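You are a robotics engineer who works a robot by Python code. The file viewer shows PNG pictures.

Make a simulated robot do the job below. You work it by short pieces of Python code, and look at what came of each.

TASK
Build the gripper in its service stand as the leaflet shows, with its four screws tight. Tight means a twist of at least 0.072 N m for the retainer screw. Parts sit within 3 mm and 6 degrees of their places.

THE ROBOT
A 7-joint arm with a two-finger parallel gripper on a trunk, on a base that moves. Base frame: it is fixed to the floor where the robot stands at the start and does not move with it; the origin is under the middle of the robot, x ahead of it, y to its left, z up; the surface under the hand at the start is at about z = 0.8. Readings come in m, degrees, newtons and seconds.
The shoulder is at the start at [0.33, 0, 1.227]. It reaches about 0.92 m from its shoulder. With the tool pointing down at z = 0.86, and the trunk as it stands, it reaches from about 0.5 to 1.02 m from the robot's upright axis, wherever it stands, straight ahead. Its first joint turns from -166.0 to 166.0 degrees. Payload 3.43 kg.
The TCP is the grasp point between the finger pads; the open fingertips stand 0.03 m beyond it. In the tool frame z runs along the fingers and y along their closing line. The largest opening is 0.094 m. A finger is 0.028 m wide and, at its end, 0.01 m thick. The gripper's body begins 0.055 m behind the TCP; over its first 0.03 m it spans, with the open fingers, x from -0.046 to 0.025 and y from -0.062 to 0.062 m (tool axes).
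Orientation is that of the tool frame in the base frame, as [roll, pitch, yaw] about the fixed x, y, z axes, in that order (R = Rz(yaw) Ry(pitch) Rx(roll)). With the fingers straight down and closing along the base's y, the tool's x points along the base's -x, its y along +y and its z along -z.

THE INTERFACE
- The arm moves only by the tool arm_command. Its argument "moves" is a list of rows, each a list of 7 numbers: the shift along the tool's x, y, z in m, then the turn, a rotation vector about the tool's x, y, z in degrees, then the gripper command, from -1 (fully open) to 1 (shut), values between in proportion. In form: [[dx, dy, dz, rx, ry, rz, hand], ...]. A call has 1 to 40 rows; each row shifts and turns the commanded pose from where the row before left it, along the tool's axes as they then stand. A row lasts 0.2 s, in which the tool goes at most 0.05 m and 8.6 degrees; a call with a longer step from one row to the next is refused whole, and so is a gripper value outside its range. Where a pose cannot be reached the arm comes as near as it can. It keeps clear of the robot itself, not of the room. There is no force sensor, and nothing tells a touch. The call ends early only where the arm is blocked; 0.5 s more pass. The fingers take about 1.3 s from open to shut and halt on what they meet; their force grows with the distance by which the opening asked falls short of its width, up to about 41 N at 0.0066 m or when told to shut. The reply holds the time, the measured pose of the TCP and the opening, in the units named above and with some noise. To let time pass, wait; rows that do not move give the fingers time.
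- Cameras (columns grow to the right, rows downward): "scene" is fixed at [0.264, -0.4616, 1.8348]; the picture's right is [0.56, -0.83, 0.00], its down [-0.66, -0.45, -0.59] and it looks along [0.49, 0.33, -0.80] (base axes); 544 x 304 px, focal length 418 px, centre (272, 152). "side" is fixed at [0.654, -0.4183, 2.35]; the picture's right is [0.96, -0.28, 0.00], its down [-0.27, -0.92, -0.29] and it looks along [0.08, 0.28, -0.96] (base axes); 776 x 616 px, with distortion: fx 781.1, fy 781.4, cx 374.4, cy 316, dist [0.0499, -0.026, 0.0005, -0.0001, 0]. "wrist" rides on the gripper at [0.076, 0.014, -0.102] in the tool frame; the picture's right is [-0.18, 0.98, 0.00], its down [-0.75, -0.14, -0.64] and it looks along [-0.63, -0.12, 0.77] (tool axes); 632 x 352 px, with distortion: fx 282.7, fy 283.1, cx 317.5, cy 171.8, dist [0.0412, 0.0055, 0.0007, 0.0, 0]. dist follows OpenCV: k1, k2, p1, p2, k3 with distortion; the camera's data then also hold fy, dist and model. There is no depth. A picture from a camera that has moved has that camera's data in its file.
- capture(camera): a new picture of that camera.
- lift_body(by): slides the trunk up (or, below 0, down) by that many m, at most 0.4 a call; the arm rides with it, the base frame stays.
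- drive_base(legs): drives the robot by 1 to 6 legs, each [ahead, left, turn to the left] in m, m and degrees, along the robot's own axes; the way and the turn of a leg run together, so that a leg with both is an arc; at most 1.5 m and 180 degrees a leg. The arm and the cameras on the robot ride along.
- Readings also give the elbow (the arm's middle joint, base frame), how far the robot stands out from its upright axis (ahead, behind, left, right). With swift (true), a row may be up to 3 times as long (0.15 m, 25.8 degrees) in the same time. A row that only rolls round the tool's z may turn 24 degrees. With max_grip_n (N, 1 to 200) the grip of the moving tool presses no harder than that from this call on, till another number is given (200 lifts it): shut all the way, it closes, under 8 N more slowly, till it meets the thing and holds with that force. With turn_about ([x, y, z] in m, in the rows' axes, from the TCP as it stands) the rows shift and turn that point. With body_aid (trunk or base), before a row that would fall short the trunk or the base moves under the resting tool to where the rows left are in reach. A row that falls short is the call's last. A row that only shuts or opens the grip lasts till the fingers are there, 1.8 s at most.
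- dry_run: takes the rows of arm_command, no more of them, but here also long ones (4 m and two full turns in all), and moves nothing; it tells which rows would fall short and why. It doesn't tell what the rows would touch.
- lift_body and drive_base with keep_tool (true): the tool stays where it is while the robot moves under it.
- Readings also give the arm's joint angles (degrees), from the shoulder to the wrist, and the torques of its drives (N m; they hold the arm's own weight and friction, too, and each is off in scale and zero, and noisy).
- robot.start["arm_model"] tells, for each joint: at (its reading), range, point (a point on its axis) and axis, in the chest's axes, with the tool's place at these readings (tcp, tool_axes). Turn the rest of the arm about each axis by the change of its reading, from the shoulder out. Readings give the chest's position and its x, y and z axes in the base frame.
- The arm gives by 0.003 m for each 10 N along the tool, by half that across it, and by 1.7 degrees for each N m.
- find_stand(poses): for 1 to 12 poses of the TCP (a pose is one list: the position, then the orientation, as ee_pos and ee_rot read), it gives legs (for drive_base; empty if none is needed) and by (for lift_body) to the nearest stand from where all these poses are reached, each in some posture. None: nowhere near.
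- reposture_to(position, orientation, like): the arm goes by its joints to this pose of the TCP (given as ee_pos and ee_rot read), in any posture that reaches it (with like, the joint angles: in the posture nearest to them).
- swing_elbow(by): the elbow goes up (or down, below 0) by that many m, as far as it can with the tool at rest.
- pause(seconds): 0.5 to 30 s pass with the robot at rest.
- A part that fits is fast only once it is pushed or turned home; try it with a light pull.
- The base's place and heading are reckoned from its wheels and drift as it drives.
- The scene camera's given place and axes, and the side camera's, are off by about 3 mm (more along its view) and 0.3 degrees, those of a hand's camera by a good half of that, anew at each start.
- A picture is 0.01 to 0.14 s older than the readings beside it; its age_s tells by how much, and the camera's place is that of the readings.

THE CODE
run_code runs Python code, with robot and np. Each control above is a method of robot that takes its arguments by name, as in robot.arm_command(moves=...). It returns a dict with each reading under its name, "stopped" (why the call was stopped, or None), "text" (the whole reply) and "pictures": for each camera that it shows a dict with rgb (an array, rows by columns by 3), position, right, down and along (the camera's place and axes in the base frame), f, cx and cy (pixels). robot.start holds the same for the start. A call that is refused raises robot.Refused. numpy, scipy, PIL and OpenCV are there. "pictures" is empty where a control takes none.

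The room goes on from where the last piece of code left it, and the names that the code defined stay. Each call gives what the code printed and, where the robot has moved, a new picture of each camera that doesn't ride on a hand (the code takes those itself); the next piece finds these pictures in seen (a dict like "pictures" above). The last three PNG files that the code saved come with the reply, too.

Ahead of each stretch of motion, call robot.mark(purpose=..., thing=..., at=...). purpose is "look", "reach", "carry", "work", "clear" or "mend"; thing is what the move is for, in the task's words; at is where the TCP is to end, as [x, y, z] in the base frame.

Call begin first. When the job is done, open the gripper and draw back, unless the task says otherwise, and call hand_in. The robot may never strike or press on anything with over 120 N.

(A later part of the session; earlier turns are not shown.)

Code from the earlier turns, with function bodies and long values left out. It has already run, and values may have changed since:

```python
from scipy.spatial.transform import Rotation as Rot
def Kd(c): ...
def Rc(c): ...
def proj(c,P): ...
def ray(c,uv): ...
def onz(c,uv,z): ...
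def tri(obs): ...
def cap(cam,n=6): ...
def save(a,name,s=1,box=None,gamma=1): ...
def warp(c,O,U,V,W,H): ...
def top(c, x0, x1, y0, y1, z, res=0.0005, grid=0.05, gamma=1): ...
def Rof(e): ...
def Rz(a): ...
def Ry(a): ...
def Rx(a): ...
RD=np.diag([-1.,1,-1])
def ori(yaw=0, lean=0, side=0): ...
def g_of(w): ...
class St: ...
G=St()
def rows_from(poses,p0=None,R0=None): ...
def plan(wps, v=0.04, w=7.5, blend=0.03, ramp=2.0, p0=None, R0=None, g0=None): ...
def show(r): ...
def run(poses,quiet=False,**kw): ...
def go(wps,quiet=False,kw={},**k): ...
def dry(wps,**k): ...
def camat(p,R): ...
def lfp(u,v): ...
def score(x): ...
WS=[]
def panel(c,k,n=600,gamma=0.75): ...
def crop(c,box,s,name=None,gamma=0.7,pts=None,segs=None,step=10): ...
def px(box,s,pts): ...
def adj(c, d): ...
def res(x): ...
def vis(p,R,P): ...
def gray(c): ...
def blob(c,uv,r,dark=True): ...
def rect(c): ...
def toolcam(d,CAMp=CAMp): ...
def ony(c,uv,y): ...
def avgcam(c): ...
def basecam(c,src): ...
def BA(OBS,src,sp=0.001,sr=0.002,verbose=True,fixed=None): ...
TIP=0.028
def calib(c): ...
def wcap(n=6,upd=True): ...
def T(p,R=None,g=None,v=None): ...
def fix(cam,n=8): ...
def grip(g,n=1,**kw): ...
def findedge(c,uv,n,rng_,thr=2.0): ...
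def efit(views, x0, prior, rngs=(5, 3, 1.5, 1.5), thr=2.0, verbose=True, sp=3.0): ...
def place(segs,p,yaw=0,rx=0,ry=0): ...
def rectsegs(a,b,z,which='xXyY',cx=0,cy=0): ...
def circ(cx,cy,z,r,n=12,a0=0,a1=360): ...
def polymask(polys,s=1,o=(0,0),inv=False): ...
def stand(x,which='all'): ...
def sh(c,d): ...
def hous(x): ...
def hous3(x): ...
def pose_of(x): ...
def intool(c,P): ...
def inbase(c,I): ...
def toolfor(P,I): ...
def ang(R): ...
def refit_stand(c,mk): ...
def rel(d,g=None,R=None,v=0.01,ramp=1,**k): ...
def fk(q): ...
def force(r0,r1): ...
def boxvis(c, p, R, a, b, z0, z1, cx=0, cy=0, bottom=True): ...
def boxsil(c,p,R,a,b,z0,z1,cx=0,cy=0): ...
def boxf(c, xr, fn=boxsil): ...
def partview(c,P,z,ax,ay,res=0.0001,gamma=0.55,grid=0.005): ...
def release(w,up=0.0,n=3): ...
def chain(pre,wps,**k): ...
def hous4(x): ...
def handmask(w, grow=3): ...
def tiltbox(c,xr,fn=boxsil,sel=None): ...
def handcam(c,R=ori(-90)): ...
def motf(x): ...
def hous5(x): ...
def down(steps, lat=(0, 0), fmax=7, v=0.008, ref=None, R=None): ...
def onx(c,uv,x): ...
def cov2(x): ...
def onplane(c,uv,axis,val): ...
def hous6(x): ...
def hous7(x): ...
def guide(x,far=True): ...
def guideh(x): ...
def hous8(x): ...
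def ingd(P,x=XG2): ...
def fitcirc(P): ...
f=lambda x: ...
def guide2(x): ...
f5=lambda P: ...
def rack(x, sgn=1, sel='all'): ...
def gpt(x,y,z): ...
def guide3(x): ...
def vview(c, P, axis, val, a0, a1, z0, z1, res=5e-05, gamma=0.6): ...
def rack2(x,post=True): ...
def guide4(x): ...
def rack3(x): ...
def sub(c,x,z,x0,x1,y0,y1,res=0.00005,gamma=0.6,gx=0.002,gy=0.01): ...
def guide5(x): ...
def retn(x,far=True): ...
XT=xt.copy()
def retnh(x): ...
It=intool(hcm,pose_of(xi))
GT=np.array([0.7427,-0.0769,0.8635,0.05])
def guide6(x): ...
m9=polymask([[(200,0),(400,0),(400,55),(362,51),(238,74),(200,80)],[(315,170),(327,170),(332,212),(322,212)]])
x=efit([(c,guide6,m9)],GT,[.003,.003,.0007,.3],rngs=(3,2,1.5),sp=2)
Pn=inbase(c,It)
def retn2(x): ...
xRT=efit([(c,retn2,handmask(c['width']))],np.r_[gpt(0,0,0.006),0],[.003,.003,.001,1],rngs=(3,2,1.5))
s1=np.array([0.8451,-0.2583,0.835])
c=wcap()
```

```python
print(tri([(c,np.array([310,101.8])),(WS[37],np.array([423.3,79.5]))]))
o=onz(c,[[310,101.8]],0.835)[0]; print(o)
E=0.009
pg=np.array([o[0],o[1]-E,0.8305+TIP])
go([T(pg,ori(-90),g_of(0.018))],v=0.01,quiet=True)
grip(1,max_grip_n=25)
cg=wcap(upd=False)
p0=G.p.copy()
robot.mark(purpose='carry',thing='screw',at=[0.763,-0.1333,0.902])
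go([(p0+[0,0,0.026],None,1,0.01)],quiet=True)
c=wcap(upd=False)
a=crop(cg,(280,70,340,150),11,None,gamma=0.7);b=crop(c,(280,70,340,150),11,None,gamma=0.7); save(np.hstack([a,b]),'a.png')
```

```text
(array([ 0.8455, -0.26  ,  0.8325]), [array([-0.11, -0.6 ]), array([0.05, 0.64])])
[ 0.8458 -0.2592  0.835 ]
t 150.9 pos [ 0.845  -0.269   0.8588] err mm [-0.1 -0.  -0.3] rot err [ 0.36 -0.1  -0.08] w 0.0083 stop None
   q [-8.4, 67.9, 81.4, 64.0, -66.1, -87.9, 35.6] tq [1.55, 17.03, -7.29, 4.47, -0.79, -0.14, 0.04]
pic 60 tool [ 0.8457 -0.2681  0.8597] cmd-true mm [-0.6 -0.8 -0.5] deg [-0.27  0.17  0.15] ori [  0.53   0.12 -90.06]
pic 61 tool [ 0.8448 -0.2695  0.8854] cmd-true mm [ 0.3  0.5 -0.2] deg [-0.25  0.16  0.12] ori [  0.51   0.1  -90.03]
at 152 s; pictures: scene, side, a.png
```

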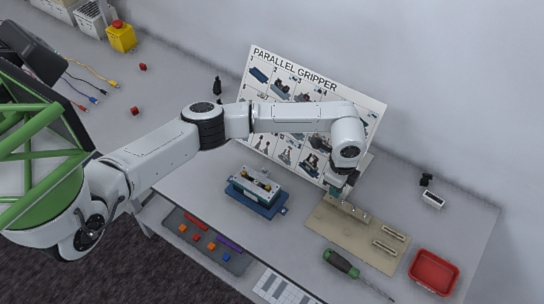

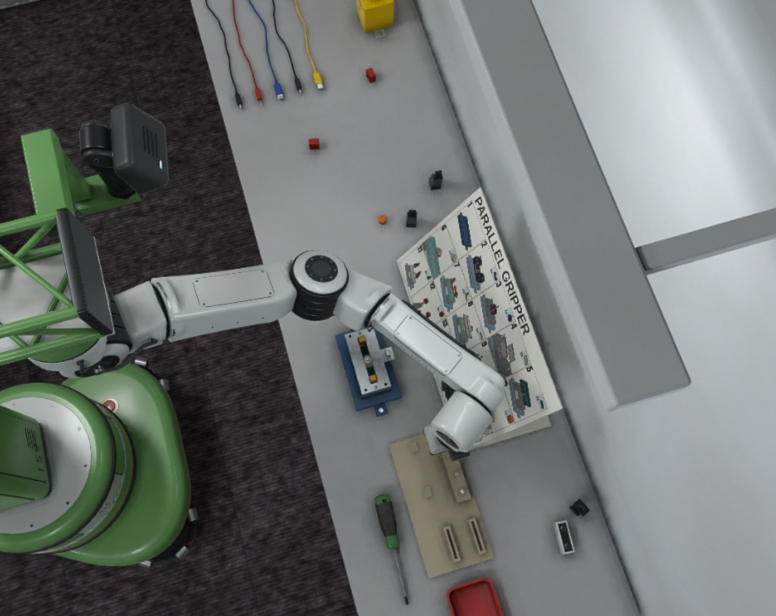

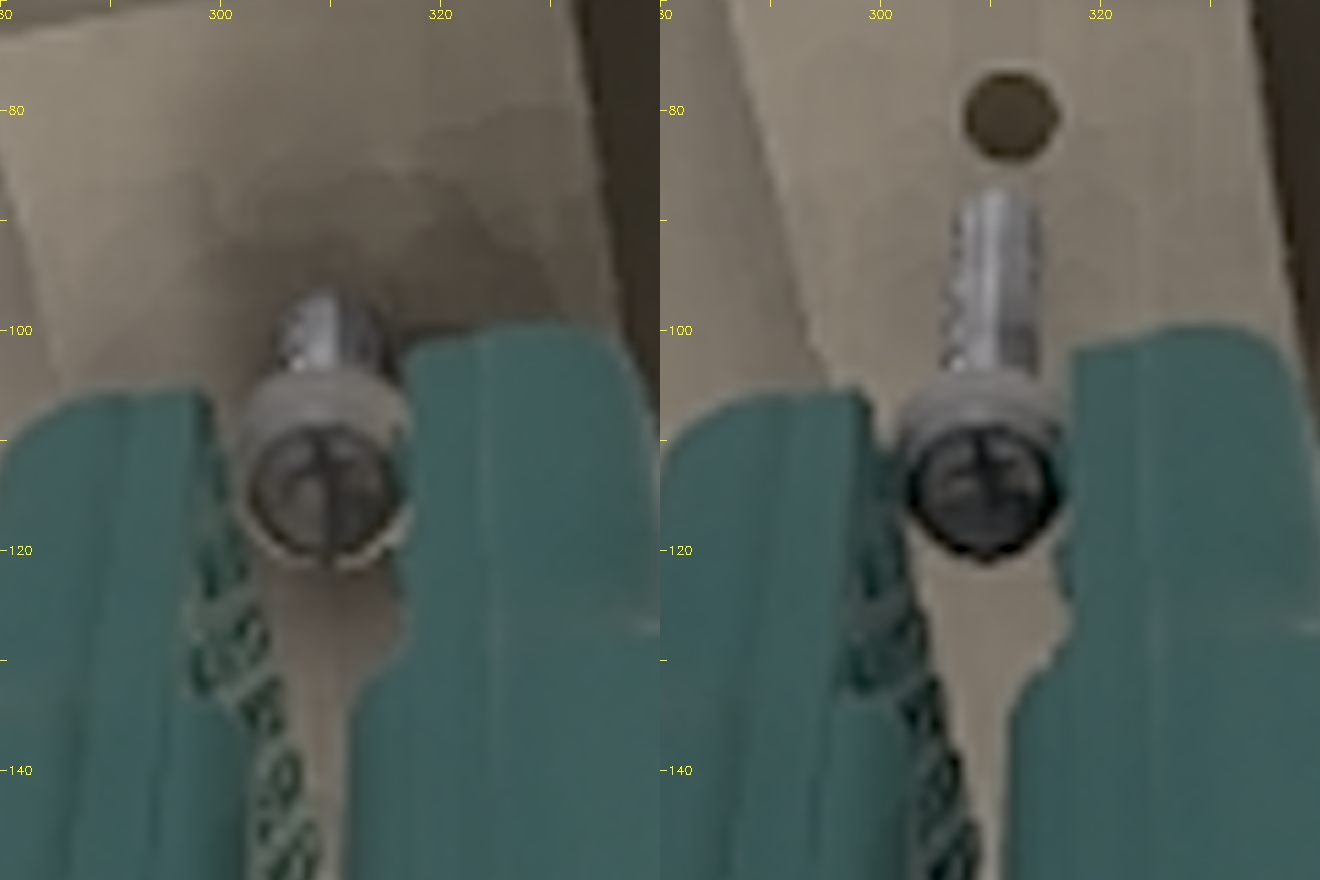

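```python
h=handcam(c)
for zt in(-0.0235,-0.0245,-0.0255,-0.027):
    o=onz(h,[[309.5,114.7]],zt)[0]; t=onplane(h,[[310.7,86.8]],1,o[1]+0.0022)[0]; b=onplane(h,[[309.8,103.5]],1,o[1]+0.0043)[0]; print(zt,o*1000,'tip',t*1000,'head bottom',b*1000)
from matplotlib.path import Path
def clear(S,yaw,e,w=0.0085,t=0.010):
    # least distance from the fingers' section to the posts (retainer frame)
    R=Rz(yaw)@RD; xs=np.linspace(-.014,.014,15); pts=[(a-e,s_*b,0) for a in xs for b in np.linspace(w/2,w/2+t,6) for s_ in(-1,1)]
    P=np.array(pts)@R.T+[S[0],S[1],0]
    return min(np.hypot(np.maximum(abs(P[:,0])-.006,0),np.maximum(abs(P[:,1]-y0)-.006,0)).min() for y0 in(-.0405,.0405))
for S in((.02,-.056),(-.02,.056),(.02,.056),(-.02,-.056)):
    for e in(0.009,-0.009):
        ok=[y for y in range(-232,113,2) if clear(S,y,e)>0.0013]; br=[ok[0]]+[v for a,b in zip(ok,ok[1:]) if b-a>2 for v in(a,b)]+[ok[-1]]; print(S,e,br)
```

```text
-0.0235 [  0.2732  10.0179 -23.5   ] tip [  0.7612  12.2179 -51.8924] head bottom [  1.227   14.3179 -26.8388]
-0.0245 [  0.1417   9.4882 -24.5   ] tip [  0.6291  11.6882 -53.1572] head bottom [  1.0944  13.7882 -27.9351]
-0.0255 [  0.0101   8.9586 -25.5   ] tip [  0.4971  11.1586 -54.422 ] head bottom [  0.9619  13.2586 -29.0314]
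-0.027 [ -0.1873   8.1641 -27.    ] tip [  0.299   10.3641 -56.3192] head bottom [  0.7631  12.4641 -30.6759]
Traceback (most recent call last):
  File "code80", line 5, in <module>
    from matplotlib.path import Path
ModuleNotFoundError: No module named 'matplotlib'
at 152 s; pictures: none, as the robot has not moved
```

```python
def clear(S,yaw,e,w=0.0085,t=0.010):
    R=Rz(yaw)@RD; xs=np.linspace(-.014,.014,15); pts=[(a-e,s_*b,0) for a in xs for b in np.linspace(w/2,w/2+t,6) for s_ in(-1,1)]
    P=np.array(pts)@R.T+[S[0],S[1],0]
    return min(np.hypot(np.maximum(abs(P[:,0])-.006,0),np.maximum(abs(P[:,1]-y0)-.006,0)).min() for y0 in(-.0405,.0405))
for S in((.02,-.056),(-.02,.056),(.02,.056),(-.02,-.056)):
    for e in(0.009,-0.009):
        for w_ in(0.0085,0.013):
            ok=[y for y in range(-232,113,2) if clear(S,y,e,w_)>0.0012]; br=[ok[0]]+[v for a,b in zip(ok,ok[1:]) if b-a>2 for v in(a,b)]+[ok[-1]]; print(S,e,w_,br)
```

```text
(0.02, -0.056) 0.009 0.0085 [-148, 78]
(0.02, -0.056) 0.009 0.013 [-100, 30]
(0.02, -0.056) -0.009 0.0085 [-232, -102, 32, 112]
(0.02, -0.056) -0.009 0.013 [-232, -150, 80, 112]
(-0.02, 0.056) 0.009 0.0085 [-232, -102, 32, 112]
(-0.02, 0.056) 0.009 0.013 [-232, -150, 80, 112]
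(-0.02, 0.056) -0.009 0.0085 [-148, 78]
(-0.02, 0.056) -0.009 0.013 [-100, 30]
(0.02, 0.056) 0.009 0.0085 [-232, -212, -78, 112]
(0.02, 0.056) 0.009 0.013 [-30, 100]
(0.02, 0.056) -0.009 0.0085 [-232, -32, 102, 112]
(0.02, 0.056) -0.009 0.013 [-210, -80]
(-0.02, -0.056) 0.009 0.0085 [-232, -32, 102, 112]
(-0.02, -0.056) 0.009 0.013 [-210, -80]
(-0.02, -0.056) -0.009 0.0085 [-232, -212, -78, 112]
(-0.02, -0.056) -0.009 0.013 [-30, 100]
at 152 s; pictures: none, as the robot has not moved
```

```python
RT=xRT.copy()
def rpt(x,y,z): return RT[:3]+Rz(RT[3])@np.array([x,y,z])
def tcp_for(P,yaw,e,dz):
    R=ori(yaw); p=np.array(P,float)-R[:,0]*e; p[2]+=dz; return p,R
G.off=np.array([0.0002,-0.0008,-0.0002]);G.Roff=Rot.from_rotvec([0.15,0.1,0.0],degrees=True).as_matrix()
H1=rpt(0.02,-0.056,0)
p,R=tcp_for(H1,66,0.009,0.0545+0.004)
wps=[T([0.825,-0.245,0.935],ori(-70),1),T([0.785,-0.175,0.955],ori(0),1),T(p+[0,0,0.018],ori(60),1),T(p,R,1,0.008)]
dry(wps,w=8.3)
go(wps,w=8.3)
c=wcap()
def retn3(x):
    a,b,h,r,sa,sb=XT[6:12]
    S=[[(-a,b,0),(-a,-b,0)],[(a,b,0),(a,0.014,0)],[(a,-b,0),(a,-0.016,0)]]+rectsegs(a,b,0,'yY')
    for sy in(-1,1):
        for sx in(-1,0,1): S+=circ(sx*0.02,sy*0.056,0,r,8)
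    return place(S,x[:3],x[3])
x=efit([(c,retn3,handmask(c['width']))],RT,[.003,.003,.0005,.5],rngs=(4,3,2,1.5),sp=2)
crop(c,(200,30,400,190),5.5,'a.png',step=20,gamma=0.8,segs=retn3(x))
```

```text
23 every row is in reach
t 157.1 pos [ 0.7663 -0.1258  0.9283] err mm [-0.6  0.1  0.3] rot err [-0.25  0.16  0.1 ] w 0.0083 stop None
   q [-36.0, 67.5, 82.9, 99.5, -68.9, -100.1, -126.5] tq [1.18, 13.96, -8.07, 4.43, -0.81, -0.16, 0.15]
pic 62 tool [ 0.7663 -0.1256  0.9285] cmd-true mm [ 0.6 -0.2 -0.5] deg [ 0.17 -0.24 -0.15] ori [ 0.18  0.31 66.15]
fit [ 0.7433 -0.0794  0.8723 -0.2379] 
  sd [0.     0.0001 0.0001 0.0382] n [205] med [0.11]
at 157 s; pictures: scene, side, a.png
```

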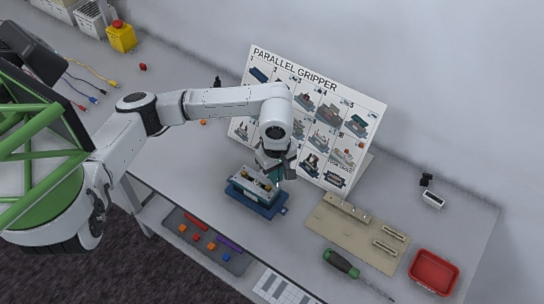

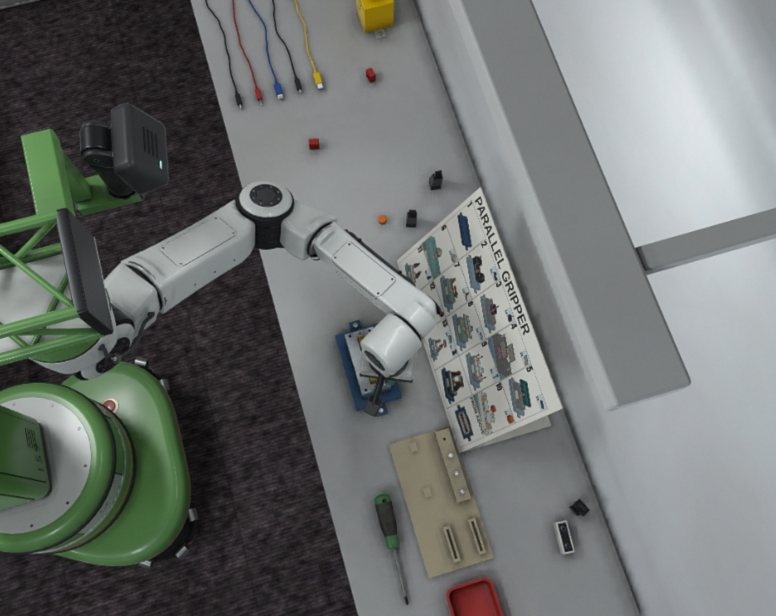

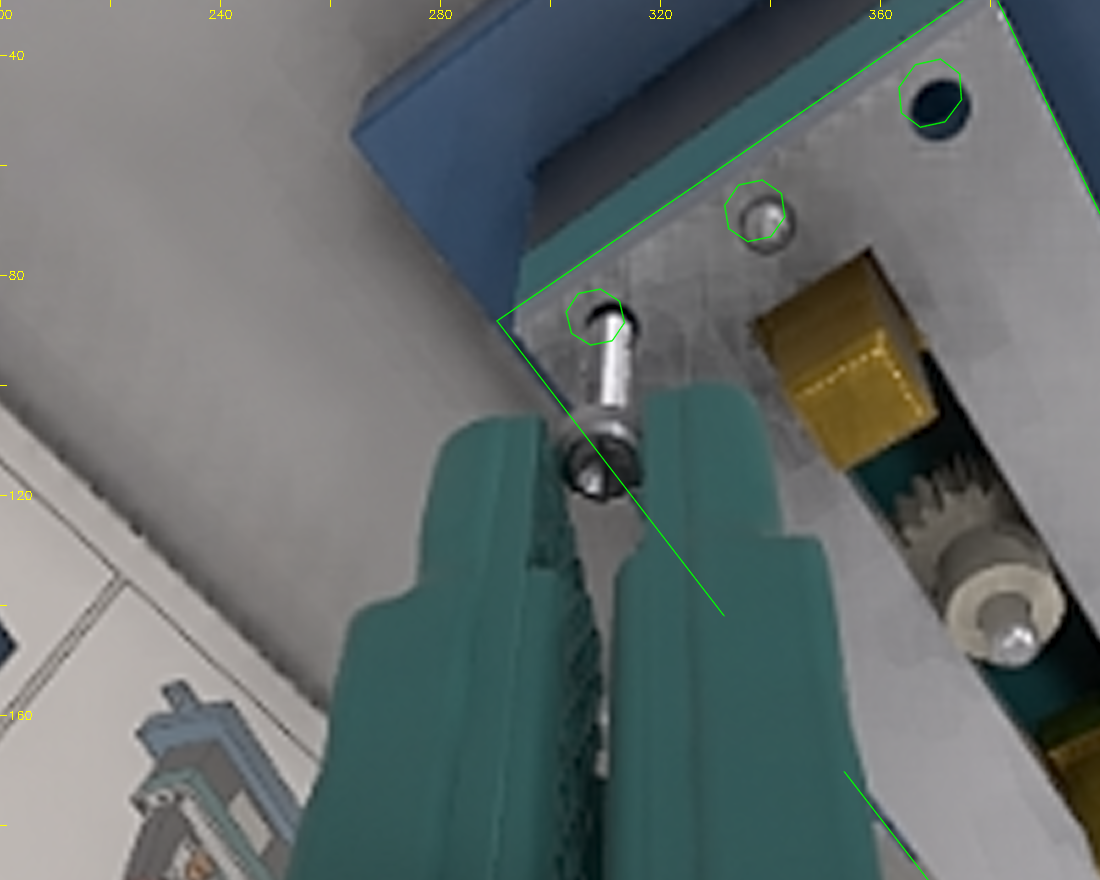

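```python
def holes(x,sy=-1):
    S=[]
    for sx in(-1,0,1): S+=circ(sx*0.02,sy*0.056,0,0.0031,10)
    return place(S,x[:3],x[3])
def scrmask(): return polymask([[(307.3,85.5),(315.3,85.5),(315.3,104),(306,104)]],inv=True)*handmask(0.0083,1)
def tipin(c,tipuv=(310.8,86.8)):
    h=handcam(c); t=onz(h,[tipuv],-0.0545)[0]+[0,-0.0022,0]; return c['tool'][0]+c['tool'][1]@ori(-90).T@t
x=efit([(c,holes,scrmask())],RT,[.003,.003,.0003,.3],rngs=(3,2,1.5),sp=1.5)
print('tip in retainer',ingd(tipin(c),x)*1000)
crop(c,(290,40,385,125),10,'a.png',step=20,gamma=0.8,segs=holes(x))
```

```text
fit [ 0.7432 -0.0765  0.8698 -0.1804] 
  sd [0.0002 0.0001 0.0003 0.1829] n [38] med [0.18]
tip in retainer [ 18.8349 -57.0259   4.2507]
at 157 s; pictures: a.png
```

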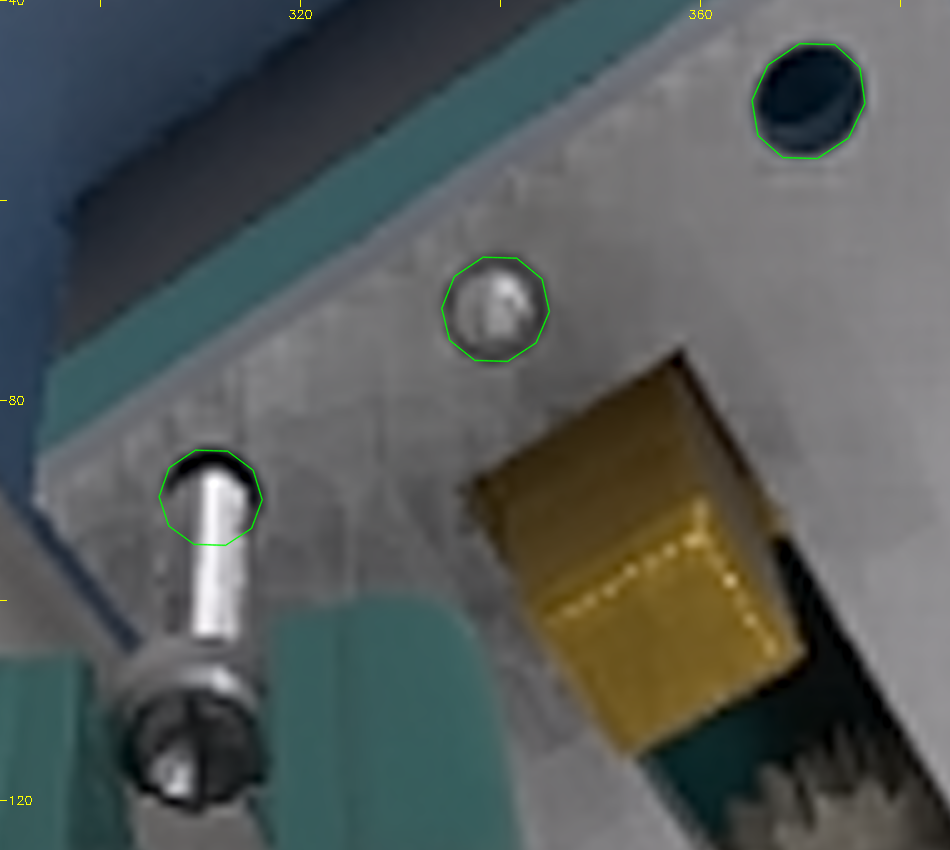

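```python
r0=G.last; pH=G.p.copy()
F=down([0.0075,0.0145,0.0035,0.002],lat=(0.001,0.0009),fmax=3,v=0.005)
c=wcap()
x=efit([(c,holes,scrmask()*polymask([[(298,100),(322,100),(322,125),(298,125)]],inv=True))],RT,[.003,.003,.0003,.3],rngs=(3,2,1.5),sp=1.5)
print('tip in retainer',ingd(tipin(c),x)*1000,'tool',ingd(c['tool'][0],x)*1000)
crop(c,(280,50,395,140),8,'a.png',step=20,gamma=0.8,segs=holes(x))
```

```text
down 7.5 mm  F [ 0.6 -0.1 -0.5] lag mm [ 0.1 -0.1 -0.3] w 0.0083 None
down 22.0 mm  F [ 0.2 -0.3 -0.3] lag mm [-1.9 -0.1 -0.2] w 0.0083 None
down 25.5 mm  F [-0.3  0.3  3.2] lag mm [-0.9  0.   1.3] w 0.0082 None
pic 63 tool [ 0.7664 -0.1243  0.9035] cmd-true mm [ 1.5 -0.7 -1.1] deg [ 0.09 -0.26 -0.12] ori [ 0.26  0.29 66.12]
fit [ 0.7435 -0.0763  0.8697 -0.2655] 
  sd [0.0002 0.0001 0.0003 0.225 ] n [35] med [0.1]
tip in retainer [ 18.7388 -55.7483 -20.6459] tool [ 23.154  -47.8499  33.8349]
at 160 s; pictures: scene, side, a.png
```

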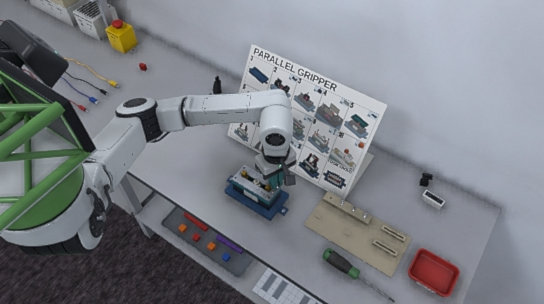

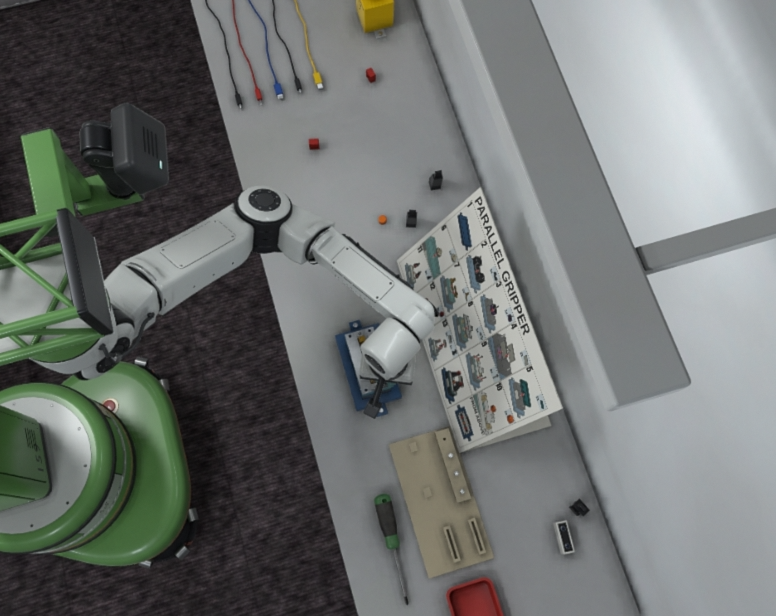

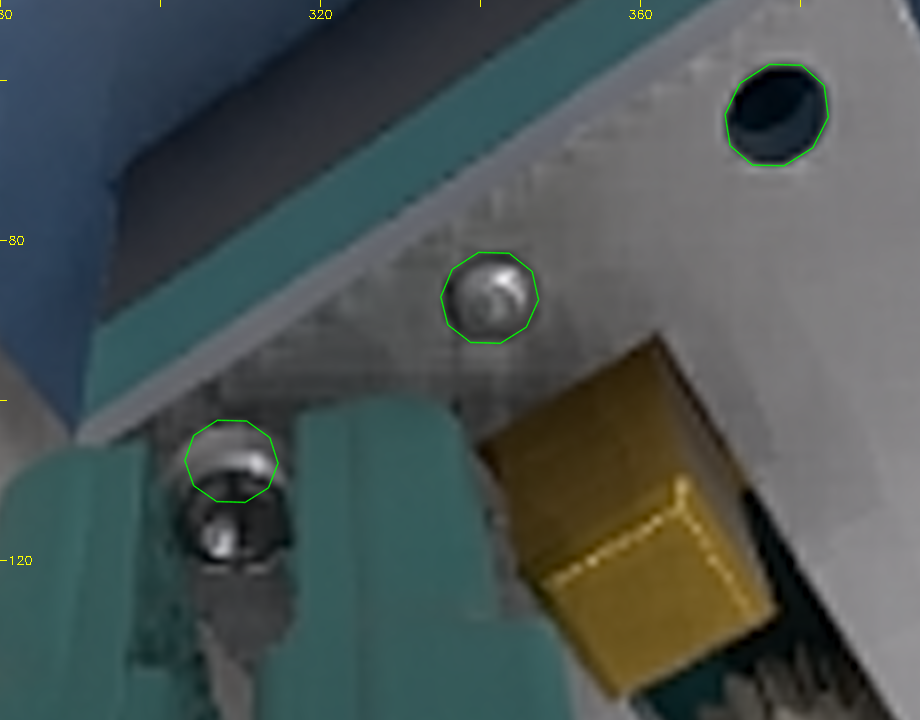

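```python
def prof(n):
    t=np.linspace(0,1,n*20+1); r=2.0/n; sp=np.clip(np.minimum(t,1-t)/r,0,1); s=np.r_[0,np.cumsum(sp[1:]+sp[:-1])]; return (s/s[-1])[::20][1:]
def spose(ax,yaw,e,z,g,d=(0,0)):
    R=G.Roff@ori(yaw); p=np.array([ax[0]+d[0],ax[1]+d[1],z])-R[:,0]*e; return (p,R,g)
def stroke(ax,y0,y1,e,z0,z1,rate=18):
    n=int(np.ceil(abs(y1-y0)/rate))+2
    return [spose(ax,y0+(y1-y0)*s,e,z0+(z1-z0)*s,1) for s in prof(n)]
AX=np.array([0.7641,-0.1332]); z=G.p[2]
robot.mark(purpose='work',thing='screw',at=list(spose(AX,-134,E,z,1)[0]))
r=run([spose(AX,66,E,z-0.0007,1)]+stroke(AX,66,-134,E,z-0.0007,z-0.0012,rate=16),swift=True,max_grip_n=25)
print(force(r0,r))
c=wcap(upd=False)
def scr(c,name=None,box=(285,85,335,135),s=12): return crop(c,box,s,name,gamma=0.6)
save(np.hstack([scr(WS[63]),scr(c),crop(c,(230,40,380,190),4,gamma=0.7)]),'a.png')
```

```text
t 163.6 pos [ 0.7573 -0.1392  0.903 ] err mm [-0.5  0.5  1.8] rot err [-0.09  0.12 -0.18] w 0.0083 stop None
   q [-33.4, 81.3, 100.2, 99.0, -79.6, -81.3, 67.1] tq [1.21, 14.29, -7.82, 1.99, -0.7, -0.25, 0.19]
[-3.3 -0.8  1. ]
pic 64 tool [ 0.7577 -0.1392  0.9031] cmd-true mm [ 0.1 -0.4 -1.9] deg [ 0.24 -0.11  0.17] ori [   0.1    -0.24 -134.29]
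at 164 s; pictures: scene, side, a.png
```

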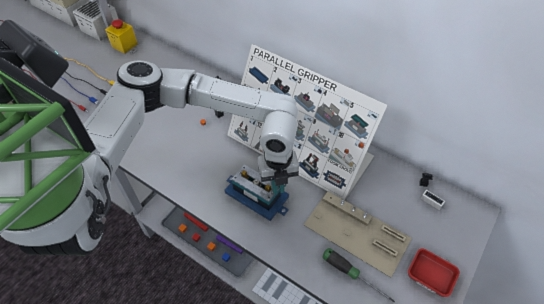

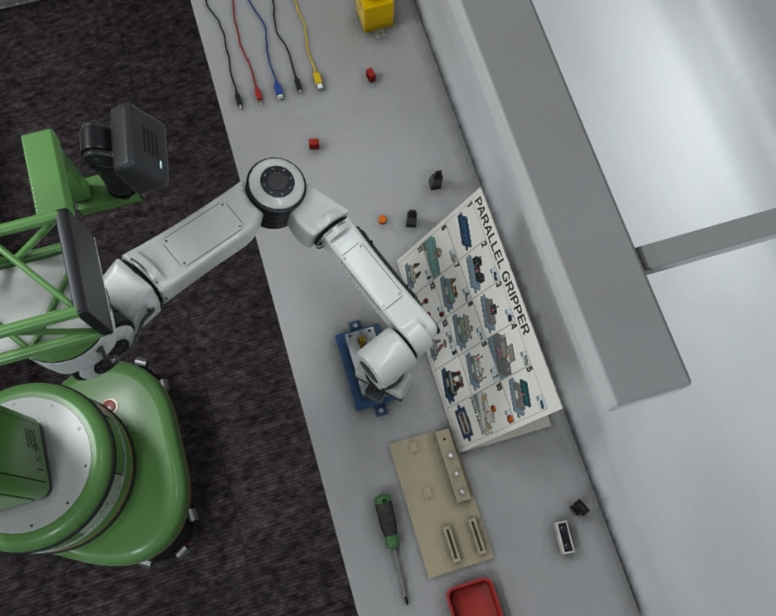

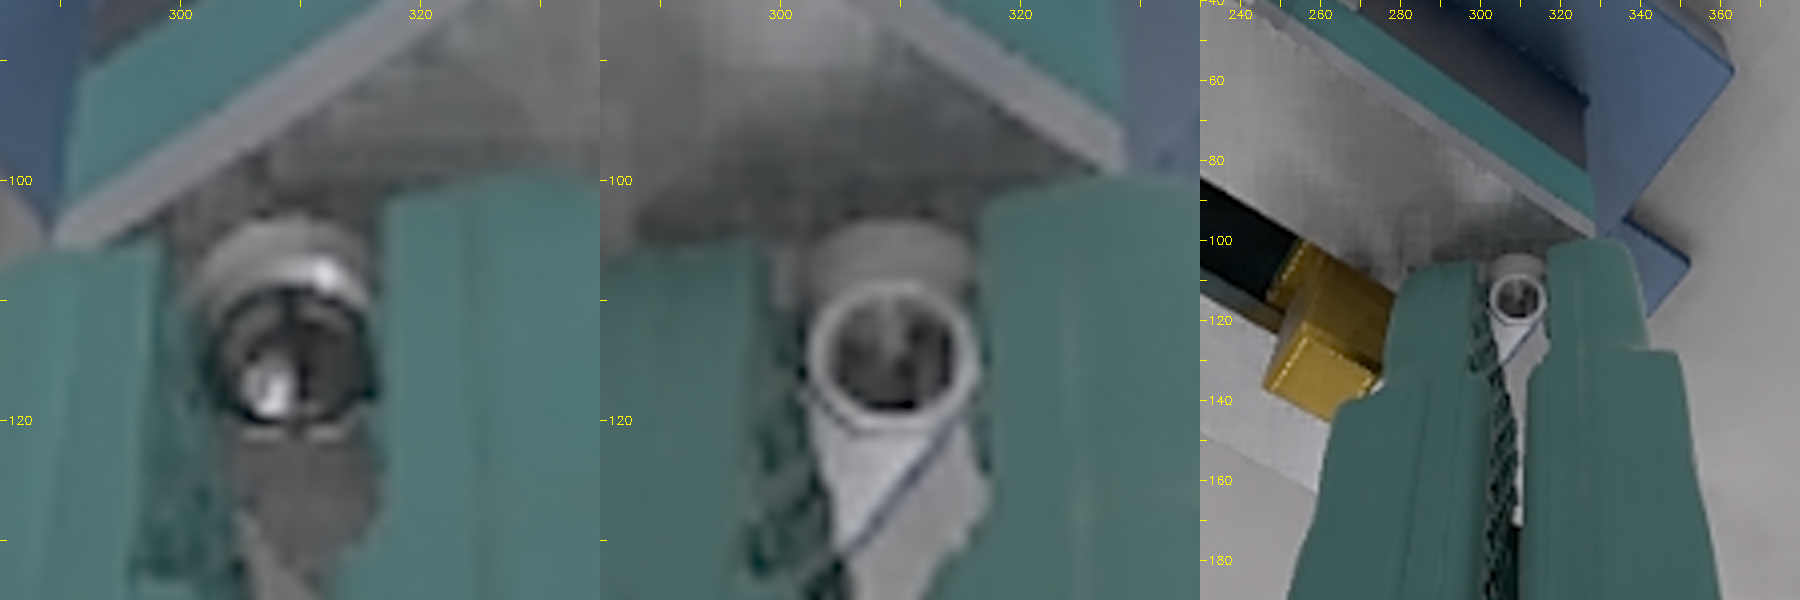

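```python
GO=g_of(0.012)
def back(ax,y1,y0,e,z1,z0,away,rate=24,lift=0.005):
    # open, lift off the head, swing back, come down, close
    away=np.array(away,float)/np.linalg.norm(away); n=int(np.ceil(abs(y1-y0)/rate))+2
    ps=[(G.p.copy(),G.R.copy(),GO)]
    ps.append(spose(ax,y1,e,z1+lift*0.7,GO,away*0.001))
    for i,s in enumerate(prof(n)):
        k=min(1,(i+1)/2,(n-1-i)/2); ps.append(spose(ax,y1+(y0-y1)*s,e,z1+(z0-z1)*s+lift*(0.7+0.3*k),GO,away*(0.001+0.003*k)))
    ps+=[spose(ax,y0,e,z0+0.001,GO,away*0.0005),spose(ax,y0,e,z0,GO),spose(ax,y0,e,z0,1)]
    return ps
PITCH=0.0008
def cycle(sc,n=1,grip_n=25,press=0.0005,rate=19):
    for i in range(n):
        z0=max(sc['z'],sc['zmin']); z1=max(z0-PITCH*abs(sc['y1']-sc['y0'])/360,sc['zmin'])
        r=run(back(sc['ax'],sc['yn'],sc['y0'],sc['e'],G.p[2],z0,sc['away'])+stroke(sc['ax'],sc['y0'],sc['y1'],sc['e'],z0-press*0.5,z1-press,rate),quiet=True,swift=True,max_grip_n=grip_n)
        sc['z']=z1; sc['yn']=sc['y1']; sc['n']+=1
        print('stroke',sc['n'],'t',r['time'],'z',r['ee_pos'][2],'err',np.round((np.array(r['ee_pos'])-G.p)*1000,1),'w',r['width'],'tq7',r['joint torques'][6],'q',r['joint angles'],'elbow z',r['elbow'][2],r['stopped'])
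        if r['stopped']: break
    return r
S1=dict(ax=AX,y0=66,y1=-134,yn=-134,e=E,z=0.9033-0.00045-0.0003,zmin=0.8986,away=(14,-9.5),n=1)
ims=[]
for k in range(3):
    cycle(S1); c=wcap(upd=False); ims.append(scr(c))
save(np.hstack(ims),'a.png')
```

```text
stroke 2 t 170.3 z 0.9035 err [-0.   0.2  1.9] w 0.0072 tq7 0.18 q [-33.3, 81.7, 100.5, 99.0, -79.9, -80.8, 66.7] elbow z 1.1668 None
pic 65 tool [ 0.7572 -0.1391  0.9037] cmd-true mm [ 0.6 -0.5 -2.1] deg [ 0.29  0.07 -0.07] ori [   0.29   -0.39 -134.05]
stroke 3 t 177.3 z 0.9025 err [-0.6  0.7  1.4] w 0.0077 tq7 0.18 q [-33.1, 82.4, 101.1, 98.8, -80.7, -80.2, 67.0] elbow z 1.1699 None
pic 66 tool [ 0.7576 -0.1394  0.9027] cmd-true mm [ 0.3 -0.2 -1.6] deg [ 0.2  -0.23  0.13] ori [  -0.02   -0.14 -134.25]
stroke 4 t 184.4 z 0.9023 err [-0.7 -0.   1.6] w 0.0075 tq7 0.12 q [-32.8, 82.9, 101.6, 98.8, -80.8, -79.8, 66.7] elbow z 1.1733 None
pic 67 tool [ 0.7572 -0.1398  0.9025] cmd-true mm [ 0.6  0.2 -1.8] deg [-0.05 -0.01  0.21] ori [   0.36    0.04 -134.32]
at 184 s; pictures: scene, side, a.png
```

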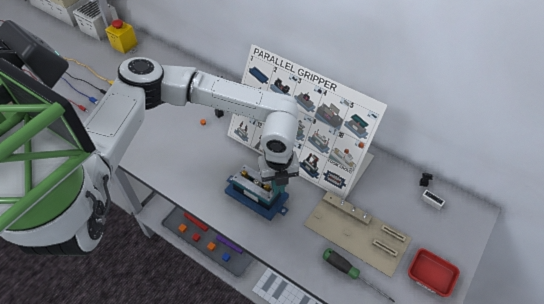

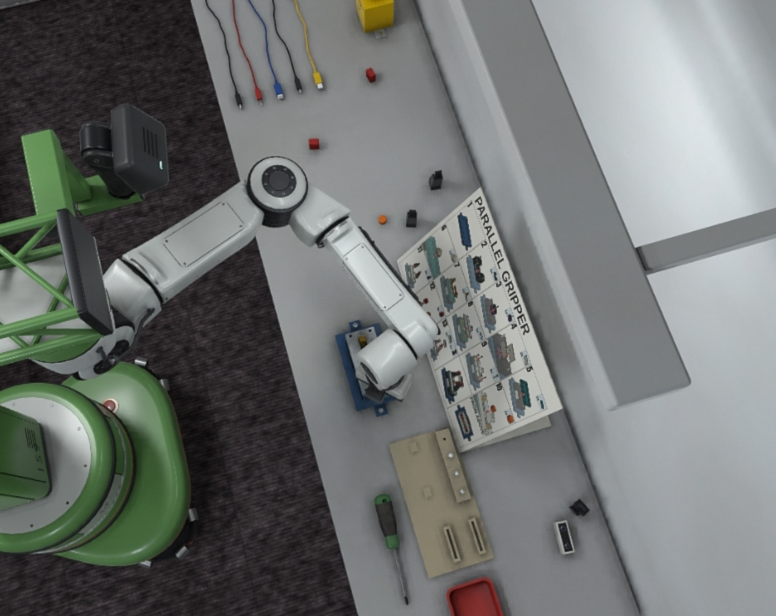

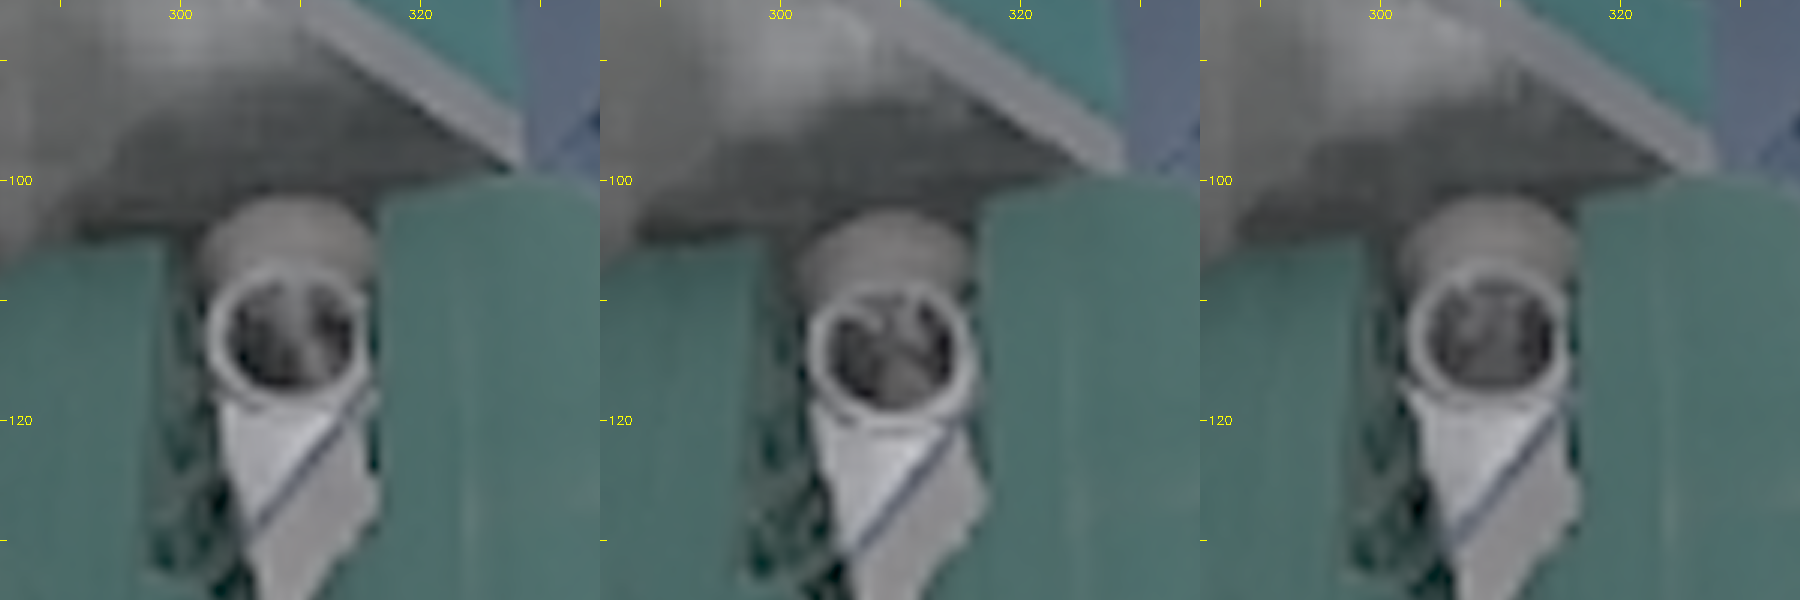

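```python
def retn4(x):
    a,b,h,r,sa,sb=XT[6:12]
    S=[[(a,-0.014,0),(a,-0.052,0)],[(a,-0.014,-0.006),(a,-0.052,-0.006)],[(sa,-0.01,0),(sa,-0.034,0)],[(0.009,-b,0),(0.019,-b,0)],[(a+.001,-0.0128,0),(a+0.016,-0.0128,0)],[(a+.001,0.0128,0),(a+0.016,0.0128,0)],[(a,-0.014,-0.022),(a,-0.05,-0.022)]]
    return place(S,x[:3],x[3])
def headh(c,x,S,uv):
    r=ray(c,[uv])[0]; o=ingd(c['position'],x); r=r@Rz(x[3]); t=((np.array(S)-o[:2])@r[:2])/(r[:2]@r[:2]); P=o+r*t; return P*1000
def ring(c,uv0,r=0.0029):
    h=handcam(c); o=onz(h,[uv0],-0.026)[0]
    xx=efit([(h,lambda x:circ(x[0],x[1],-0.026,x[2],12),None)],[o[0],o[1],r],[.001,.001,.0003],rngs=(1.5,1.2),sp=1.2,verbose=False)
    return proj(h,[[xx[0],xx[1],-0.026]])[0]
for k,uv in((64,(309.3,114.7)),(65,(309.3,113.2)),(66,(309.3,114.2)),(67,(309.2,112.8))):
    cc=WS[k]; x=efit([(cc,retn4,None)],RT,[.003,.003,.001,.3],rngs=(3,2,1.5),sp=2,verbose=(k==67)); uv=ring(cc,uv)
    print(k,uv,'tool',ingd(cc['tool'][0],x)*1000,'head',headh(cc,x,(0.02,-0.056),uv),'cmd z',cc['cmd'][0][2])
crop(cc,(190,0,380,150),6,'a.png',gamma=0.7,segs=retn4(x))
```

```text
64 [309.4313 114.8046] tool [ 13.9712 -62.0186  33.8092] head [ 19.9228 -55.8768   7.6405] cmd z 0.9012473986944964
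65 [309.2048 113.2553] tool [ 13.5106 -62.3003  34.1194] head [ 19.8714 -55.7963   7.2399] cmd z 0.9015665416503565
66 [309.3346 114.4651] tool [ 13.9873 -62.056   33.0977] head [ 19.9114 -55.8561   6.6359] cmd z 0.9011220972059121
fit [ 0.7432 -0.0774  0.8689 -0.2921] 
  sd [0.0001 0.0001 0.0003 0.1154] n [164] med [0.22]
67 [309.3014 113.1887] tool [ 14.3645 -62.3573  33.5729] head [ 20.0632 -56.1014   5.2688] cmd z 0.9006776527614676
at 184 s; pictures: a.png
```

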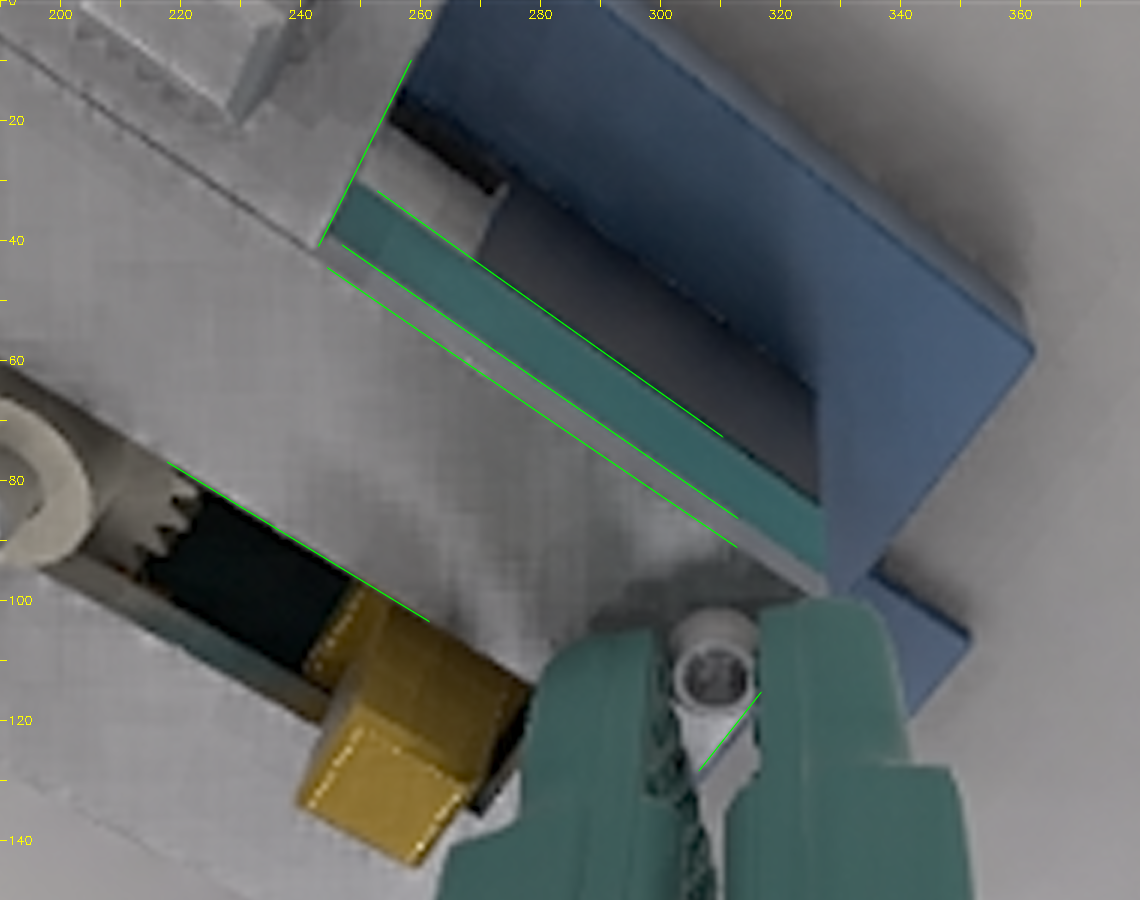

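```python
S1.update(z=0.8997,zmin=0.8991)
def meas1(c,uv=(309.3,114.5)):
    x=efit([(c,retn4,None)],RT,[.003,.003,.001,.3],rngs=(3,2,1.5),sp=2,verbose=False); uv=ring(c,ring(c,uv))
    print('   ring',uv,'tool',ingd(c['tool'][0],x)*1000,'head',headh(c,x,(0.02,-0.056),uv))
ims=[]
for k in range(3):
    r=cycle(S1,press=0.0002); c=wcap(upd=False); ims.append(scr(c)); meas1(c)
    if r['joint torques'][6]>0.25: break
save(np.hstack(ims),'a.png')
```

```text
stroke 5 t 191.4 z 0.9054 err [-0.  -0.8  6.4] w 0.0 tq7 0.18 q [-33.0, 83.2, 101.9, 99.1, -80.9, -79.0, 65.9] elbow z 1.1776 None
pic 68 tool [ 0.7581 -0.1398  0.9054] cmd-true mm [-0.3  0.2 -6.4] deg [ 0.4   0.24 -0.54] ori [   0.44   -0.6  -133.57]
   ring [309.3 114.5] tool [ 14.5436 -62.4867  36.3901] head [ 20.2752 -56.4143   9.3969]
stroke 6 t 198.4 z 0.9056 err [-0.3  0.8  6.7] w 0.0 tq7 0.14 q [-32.7, 84.2, 102.1, 98.9, -82.1, -79.2, 66.1] elbow z 1.1772 None
pic 69 tool [ 0.7579 -0.1388  0.9046] cmd-true mm [-0.1 -0.8 -5.8] deg [-0.05 -0.13 -0.42] ori [   0.22    0.11 -133.7 ]
   ring [309.3 114.5] tool [ 14.4843 -62.0823  35.7539] head [ 19.9544 -55.9272   8.482 ]
stroke 7 t 205.3 z 0.9051 err [-0.2  0.3  6.2] w 0.0 tq7 0.14 q [-32.6, 83.6, 102.1, 98.6, -81.7, -79.3, 66.1] elbow z 1.1757 None
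pic 70 tool [ 0.758  -0.1395  0.905 ] cmd-true mm [-0.2 -0.2 -6.2] deg [ 0.02 -0.24 -0.53] ori [   0.06    0.08 -133.59]
   ring [309.3 114.5] tool [ 14.419  -62.6927  35.4485] head [ 20.2167 -56.3468   8.9625]
at 205 s; pictures: scene, side, a.png
```

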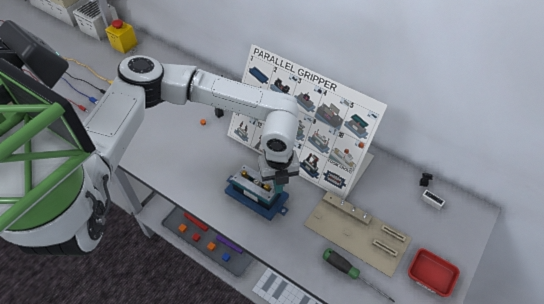

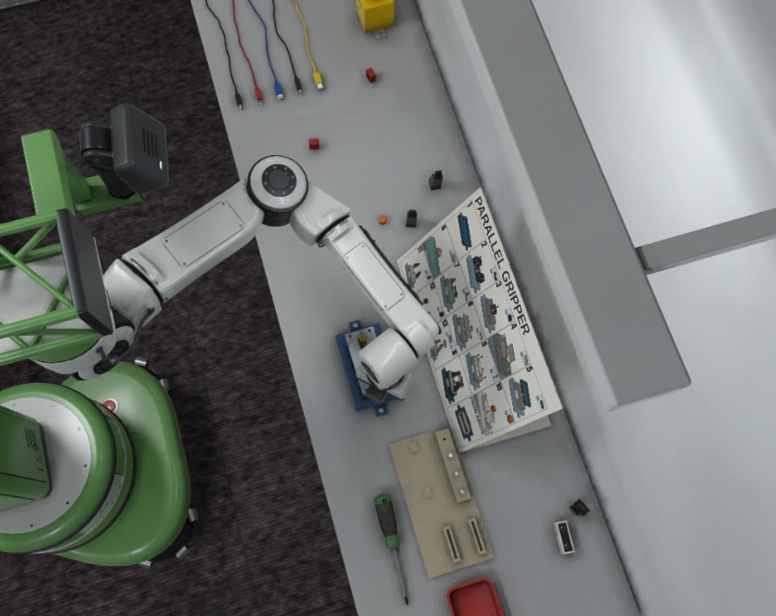

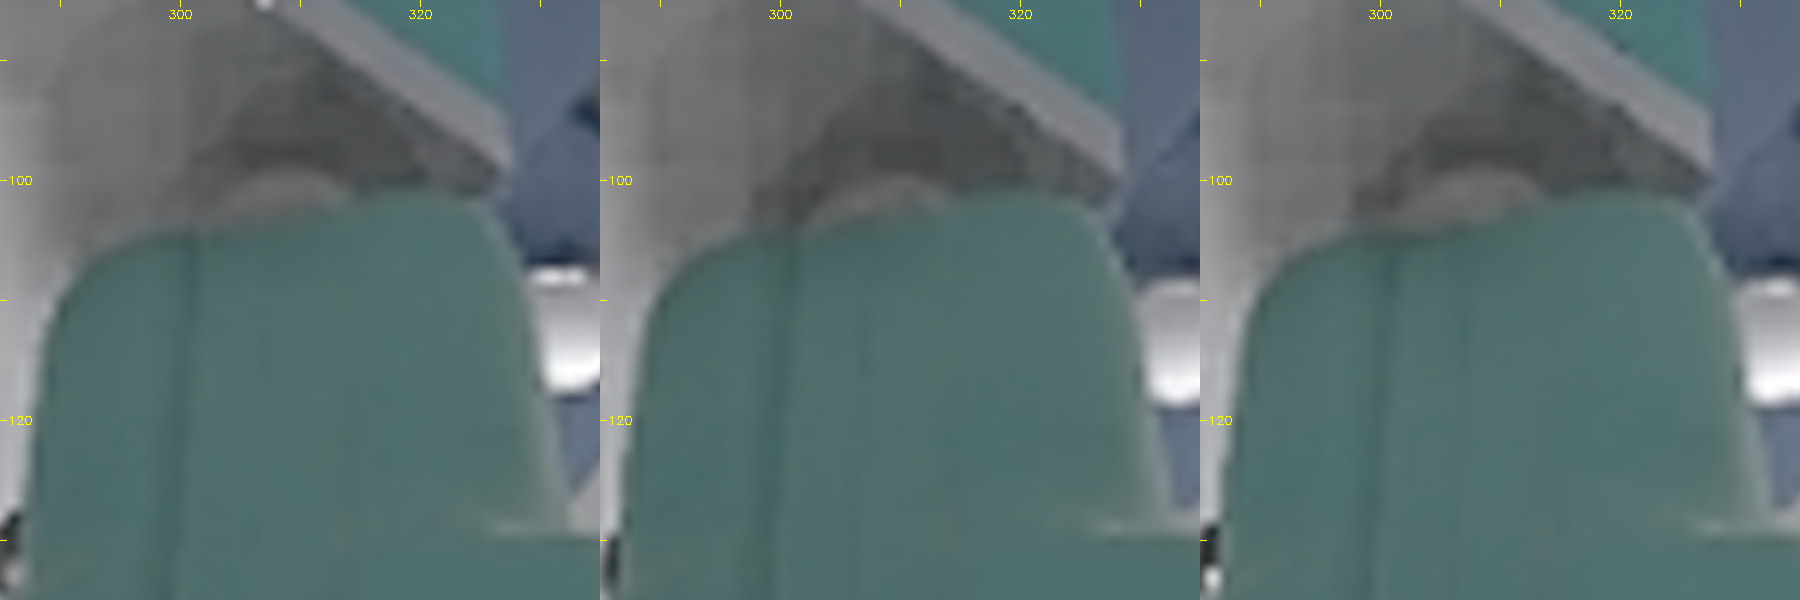

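```python
GO=g_of(0.0125)
def swing(ax,y1,y0,e,z1,z0,away,rate=24,lift=0.008):
    away=np.array(away,float)/np.linalg.norm(away); n=int(np.ceil(abs(y1-y0)/rate))+2
    ps=[spose(ax,y1,e,z1+lift*0.7,GO,away*0.0005)]
    for i,s in enumerate(prof(n)):
        k=min(1,(i+1)/2,(n-1-i)/2); ps.append(spose(ax,y1+(y0-y1)*s,e,z1+(z0-z1)*s+lift,GO,away*(0.0004+0.0016*k)))
    ps+=[spose(ax,y0,e,z0+lift*0.6,GO,away*0.0003),spose(ax,y0,e,z0+0.0012,GO,away*0.0002),spose(ax,y0,e,z0,GO)]
    return ps
robot.mark(purpose='mend',thing='screw',at=list(spose(AX,66,E,0.901,1)[0]))
run([spose(AX,-134,E,0.904,1),spose(AX,-134,E,0.907,GO)]+swing(AX,-134,66,E,0.901,0.9012,(14,-9.5))[1:],swift=True)
c=wcap(upd=False)
mh=lambda c:handmask(c['width'],1)*polymask([[(298,97),(322,97),(322,125),(298,125)]],inv=True)
x=efit([(c,lambda x:holes(x)[:20],mh(c))],RT,[.003,.003,.0007,.3],rngs=(3,2,1.5),sp=1.5)
uv=ring(c,ring(c,(309.3,113))); print(uv,'tool',ingd(c['tool'][0],x)*1000,'head',headh(c,x,(0.02,-0.056),uv), force(r0,G.last))
crop(c,(280,50,395,140),8,'a.png',step=20,gamma=0.7,segs=holes(x)[:20])
```

```text
t 208.8 pos [ 0.7678 -0.1247  0.9037] err mm [0.  0.3 2.5] rot err [0.04 0.31 0.22] w 0.0131 stop None
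   q [-36.0, 74.3, 92.6, 98.1, -74.0, -89.7, -128.6] tq [1.09, 13.81, -8.76, 3.87, -0.72, -0.15, 0.16]
pic 71 tool [ 0.7679 -0.1239  0.9038] cmd-true mm [-0.1 -1.1 -2.5] deg [-0.08 -0.28 -0.22] ori [ 0.16 -0.08 66.1 ]
fit [ 0.7437 -0.0764  0.8694 -0.3286] 
  sd [0.0003 0.0003 0.0006 0.2785] n [24] med [0.69]
[311.1222 111.1464] tool [ 24.4431 -47.3597  34.4169] head [ 19.6852 -55.7656   6.7892] [-1.1 -0.2 -0.2]
at 209 s; pictures: scene, side, a.png
```

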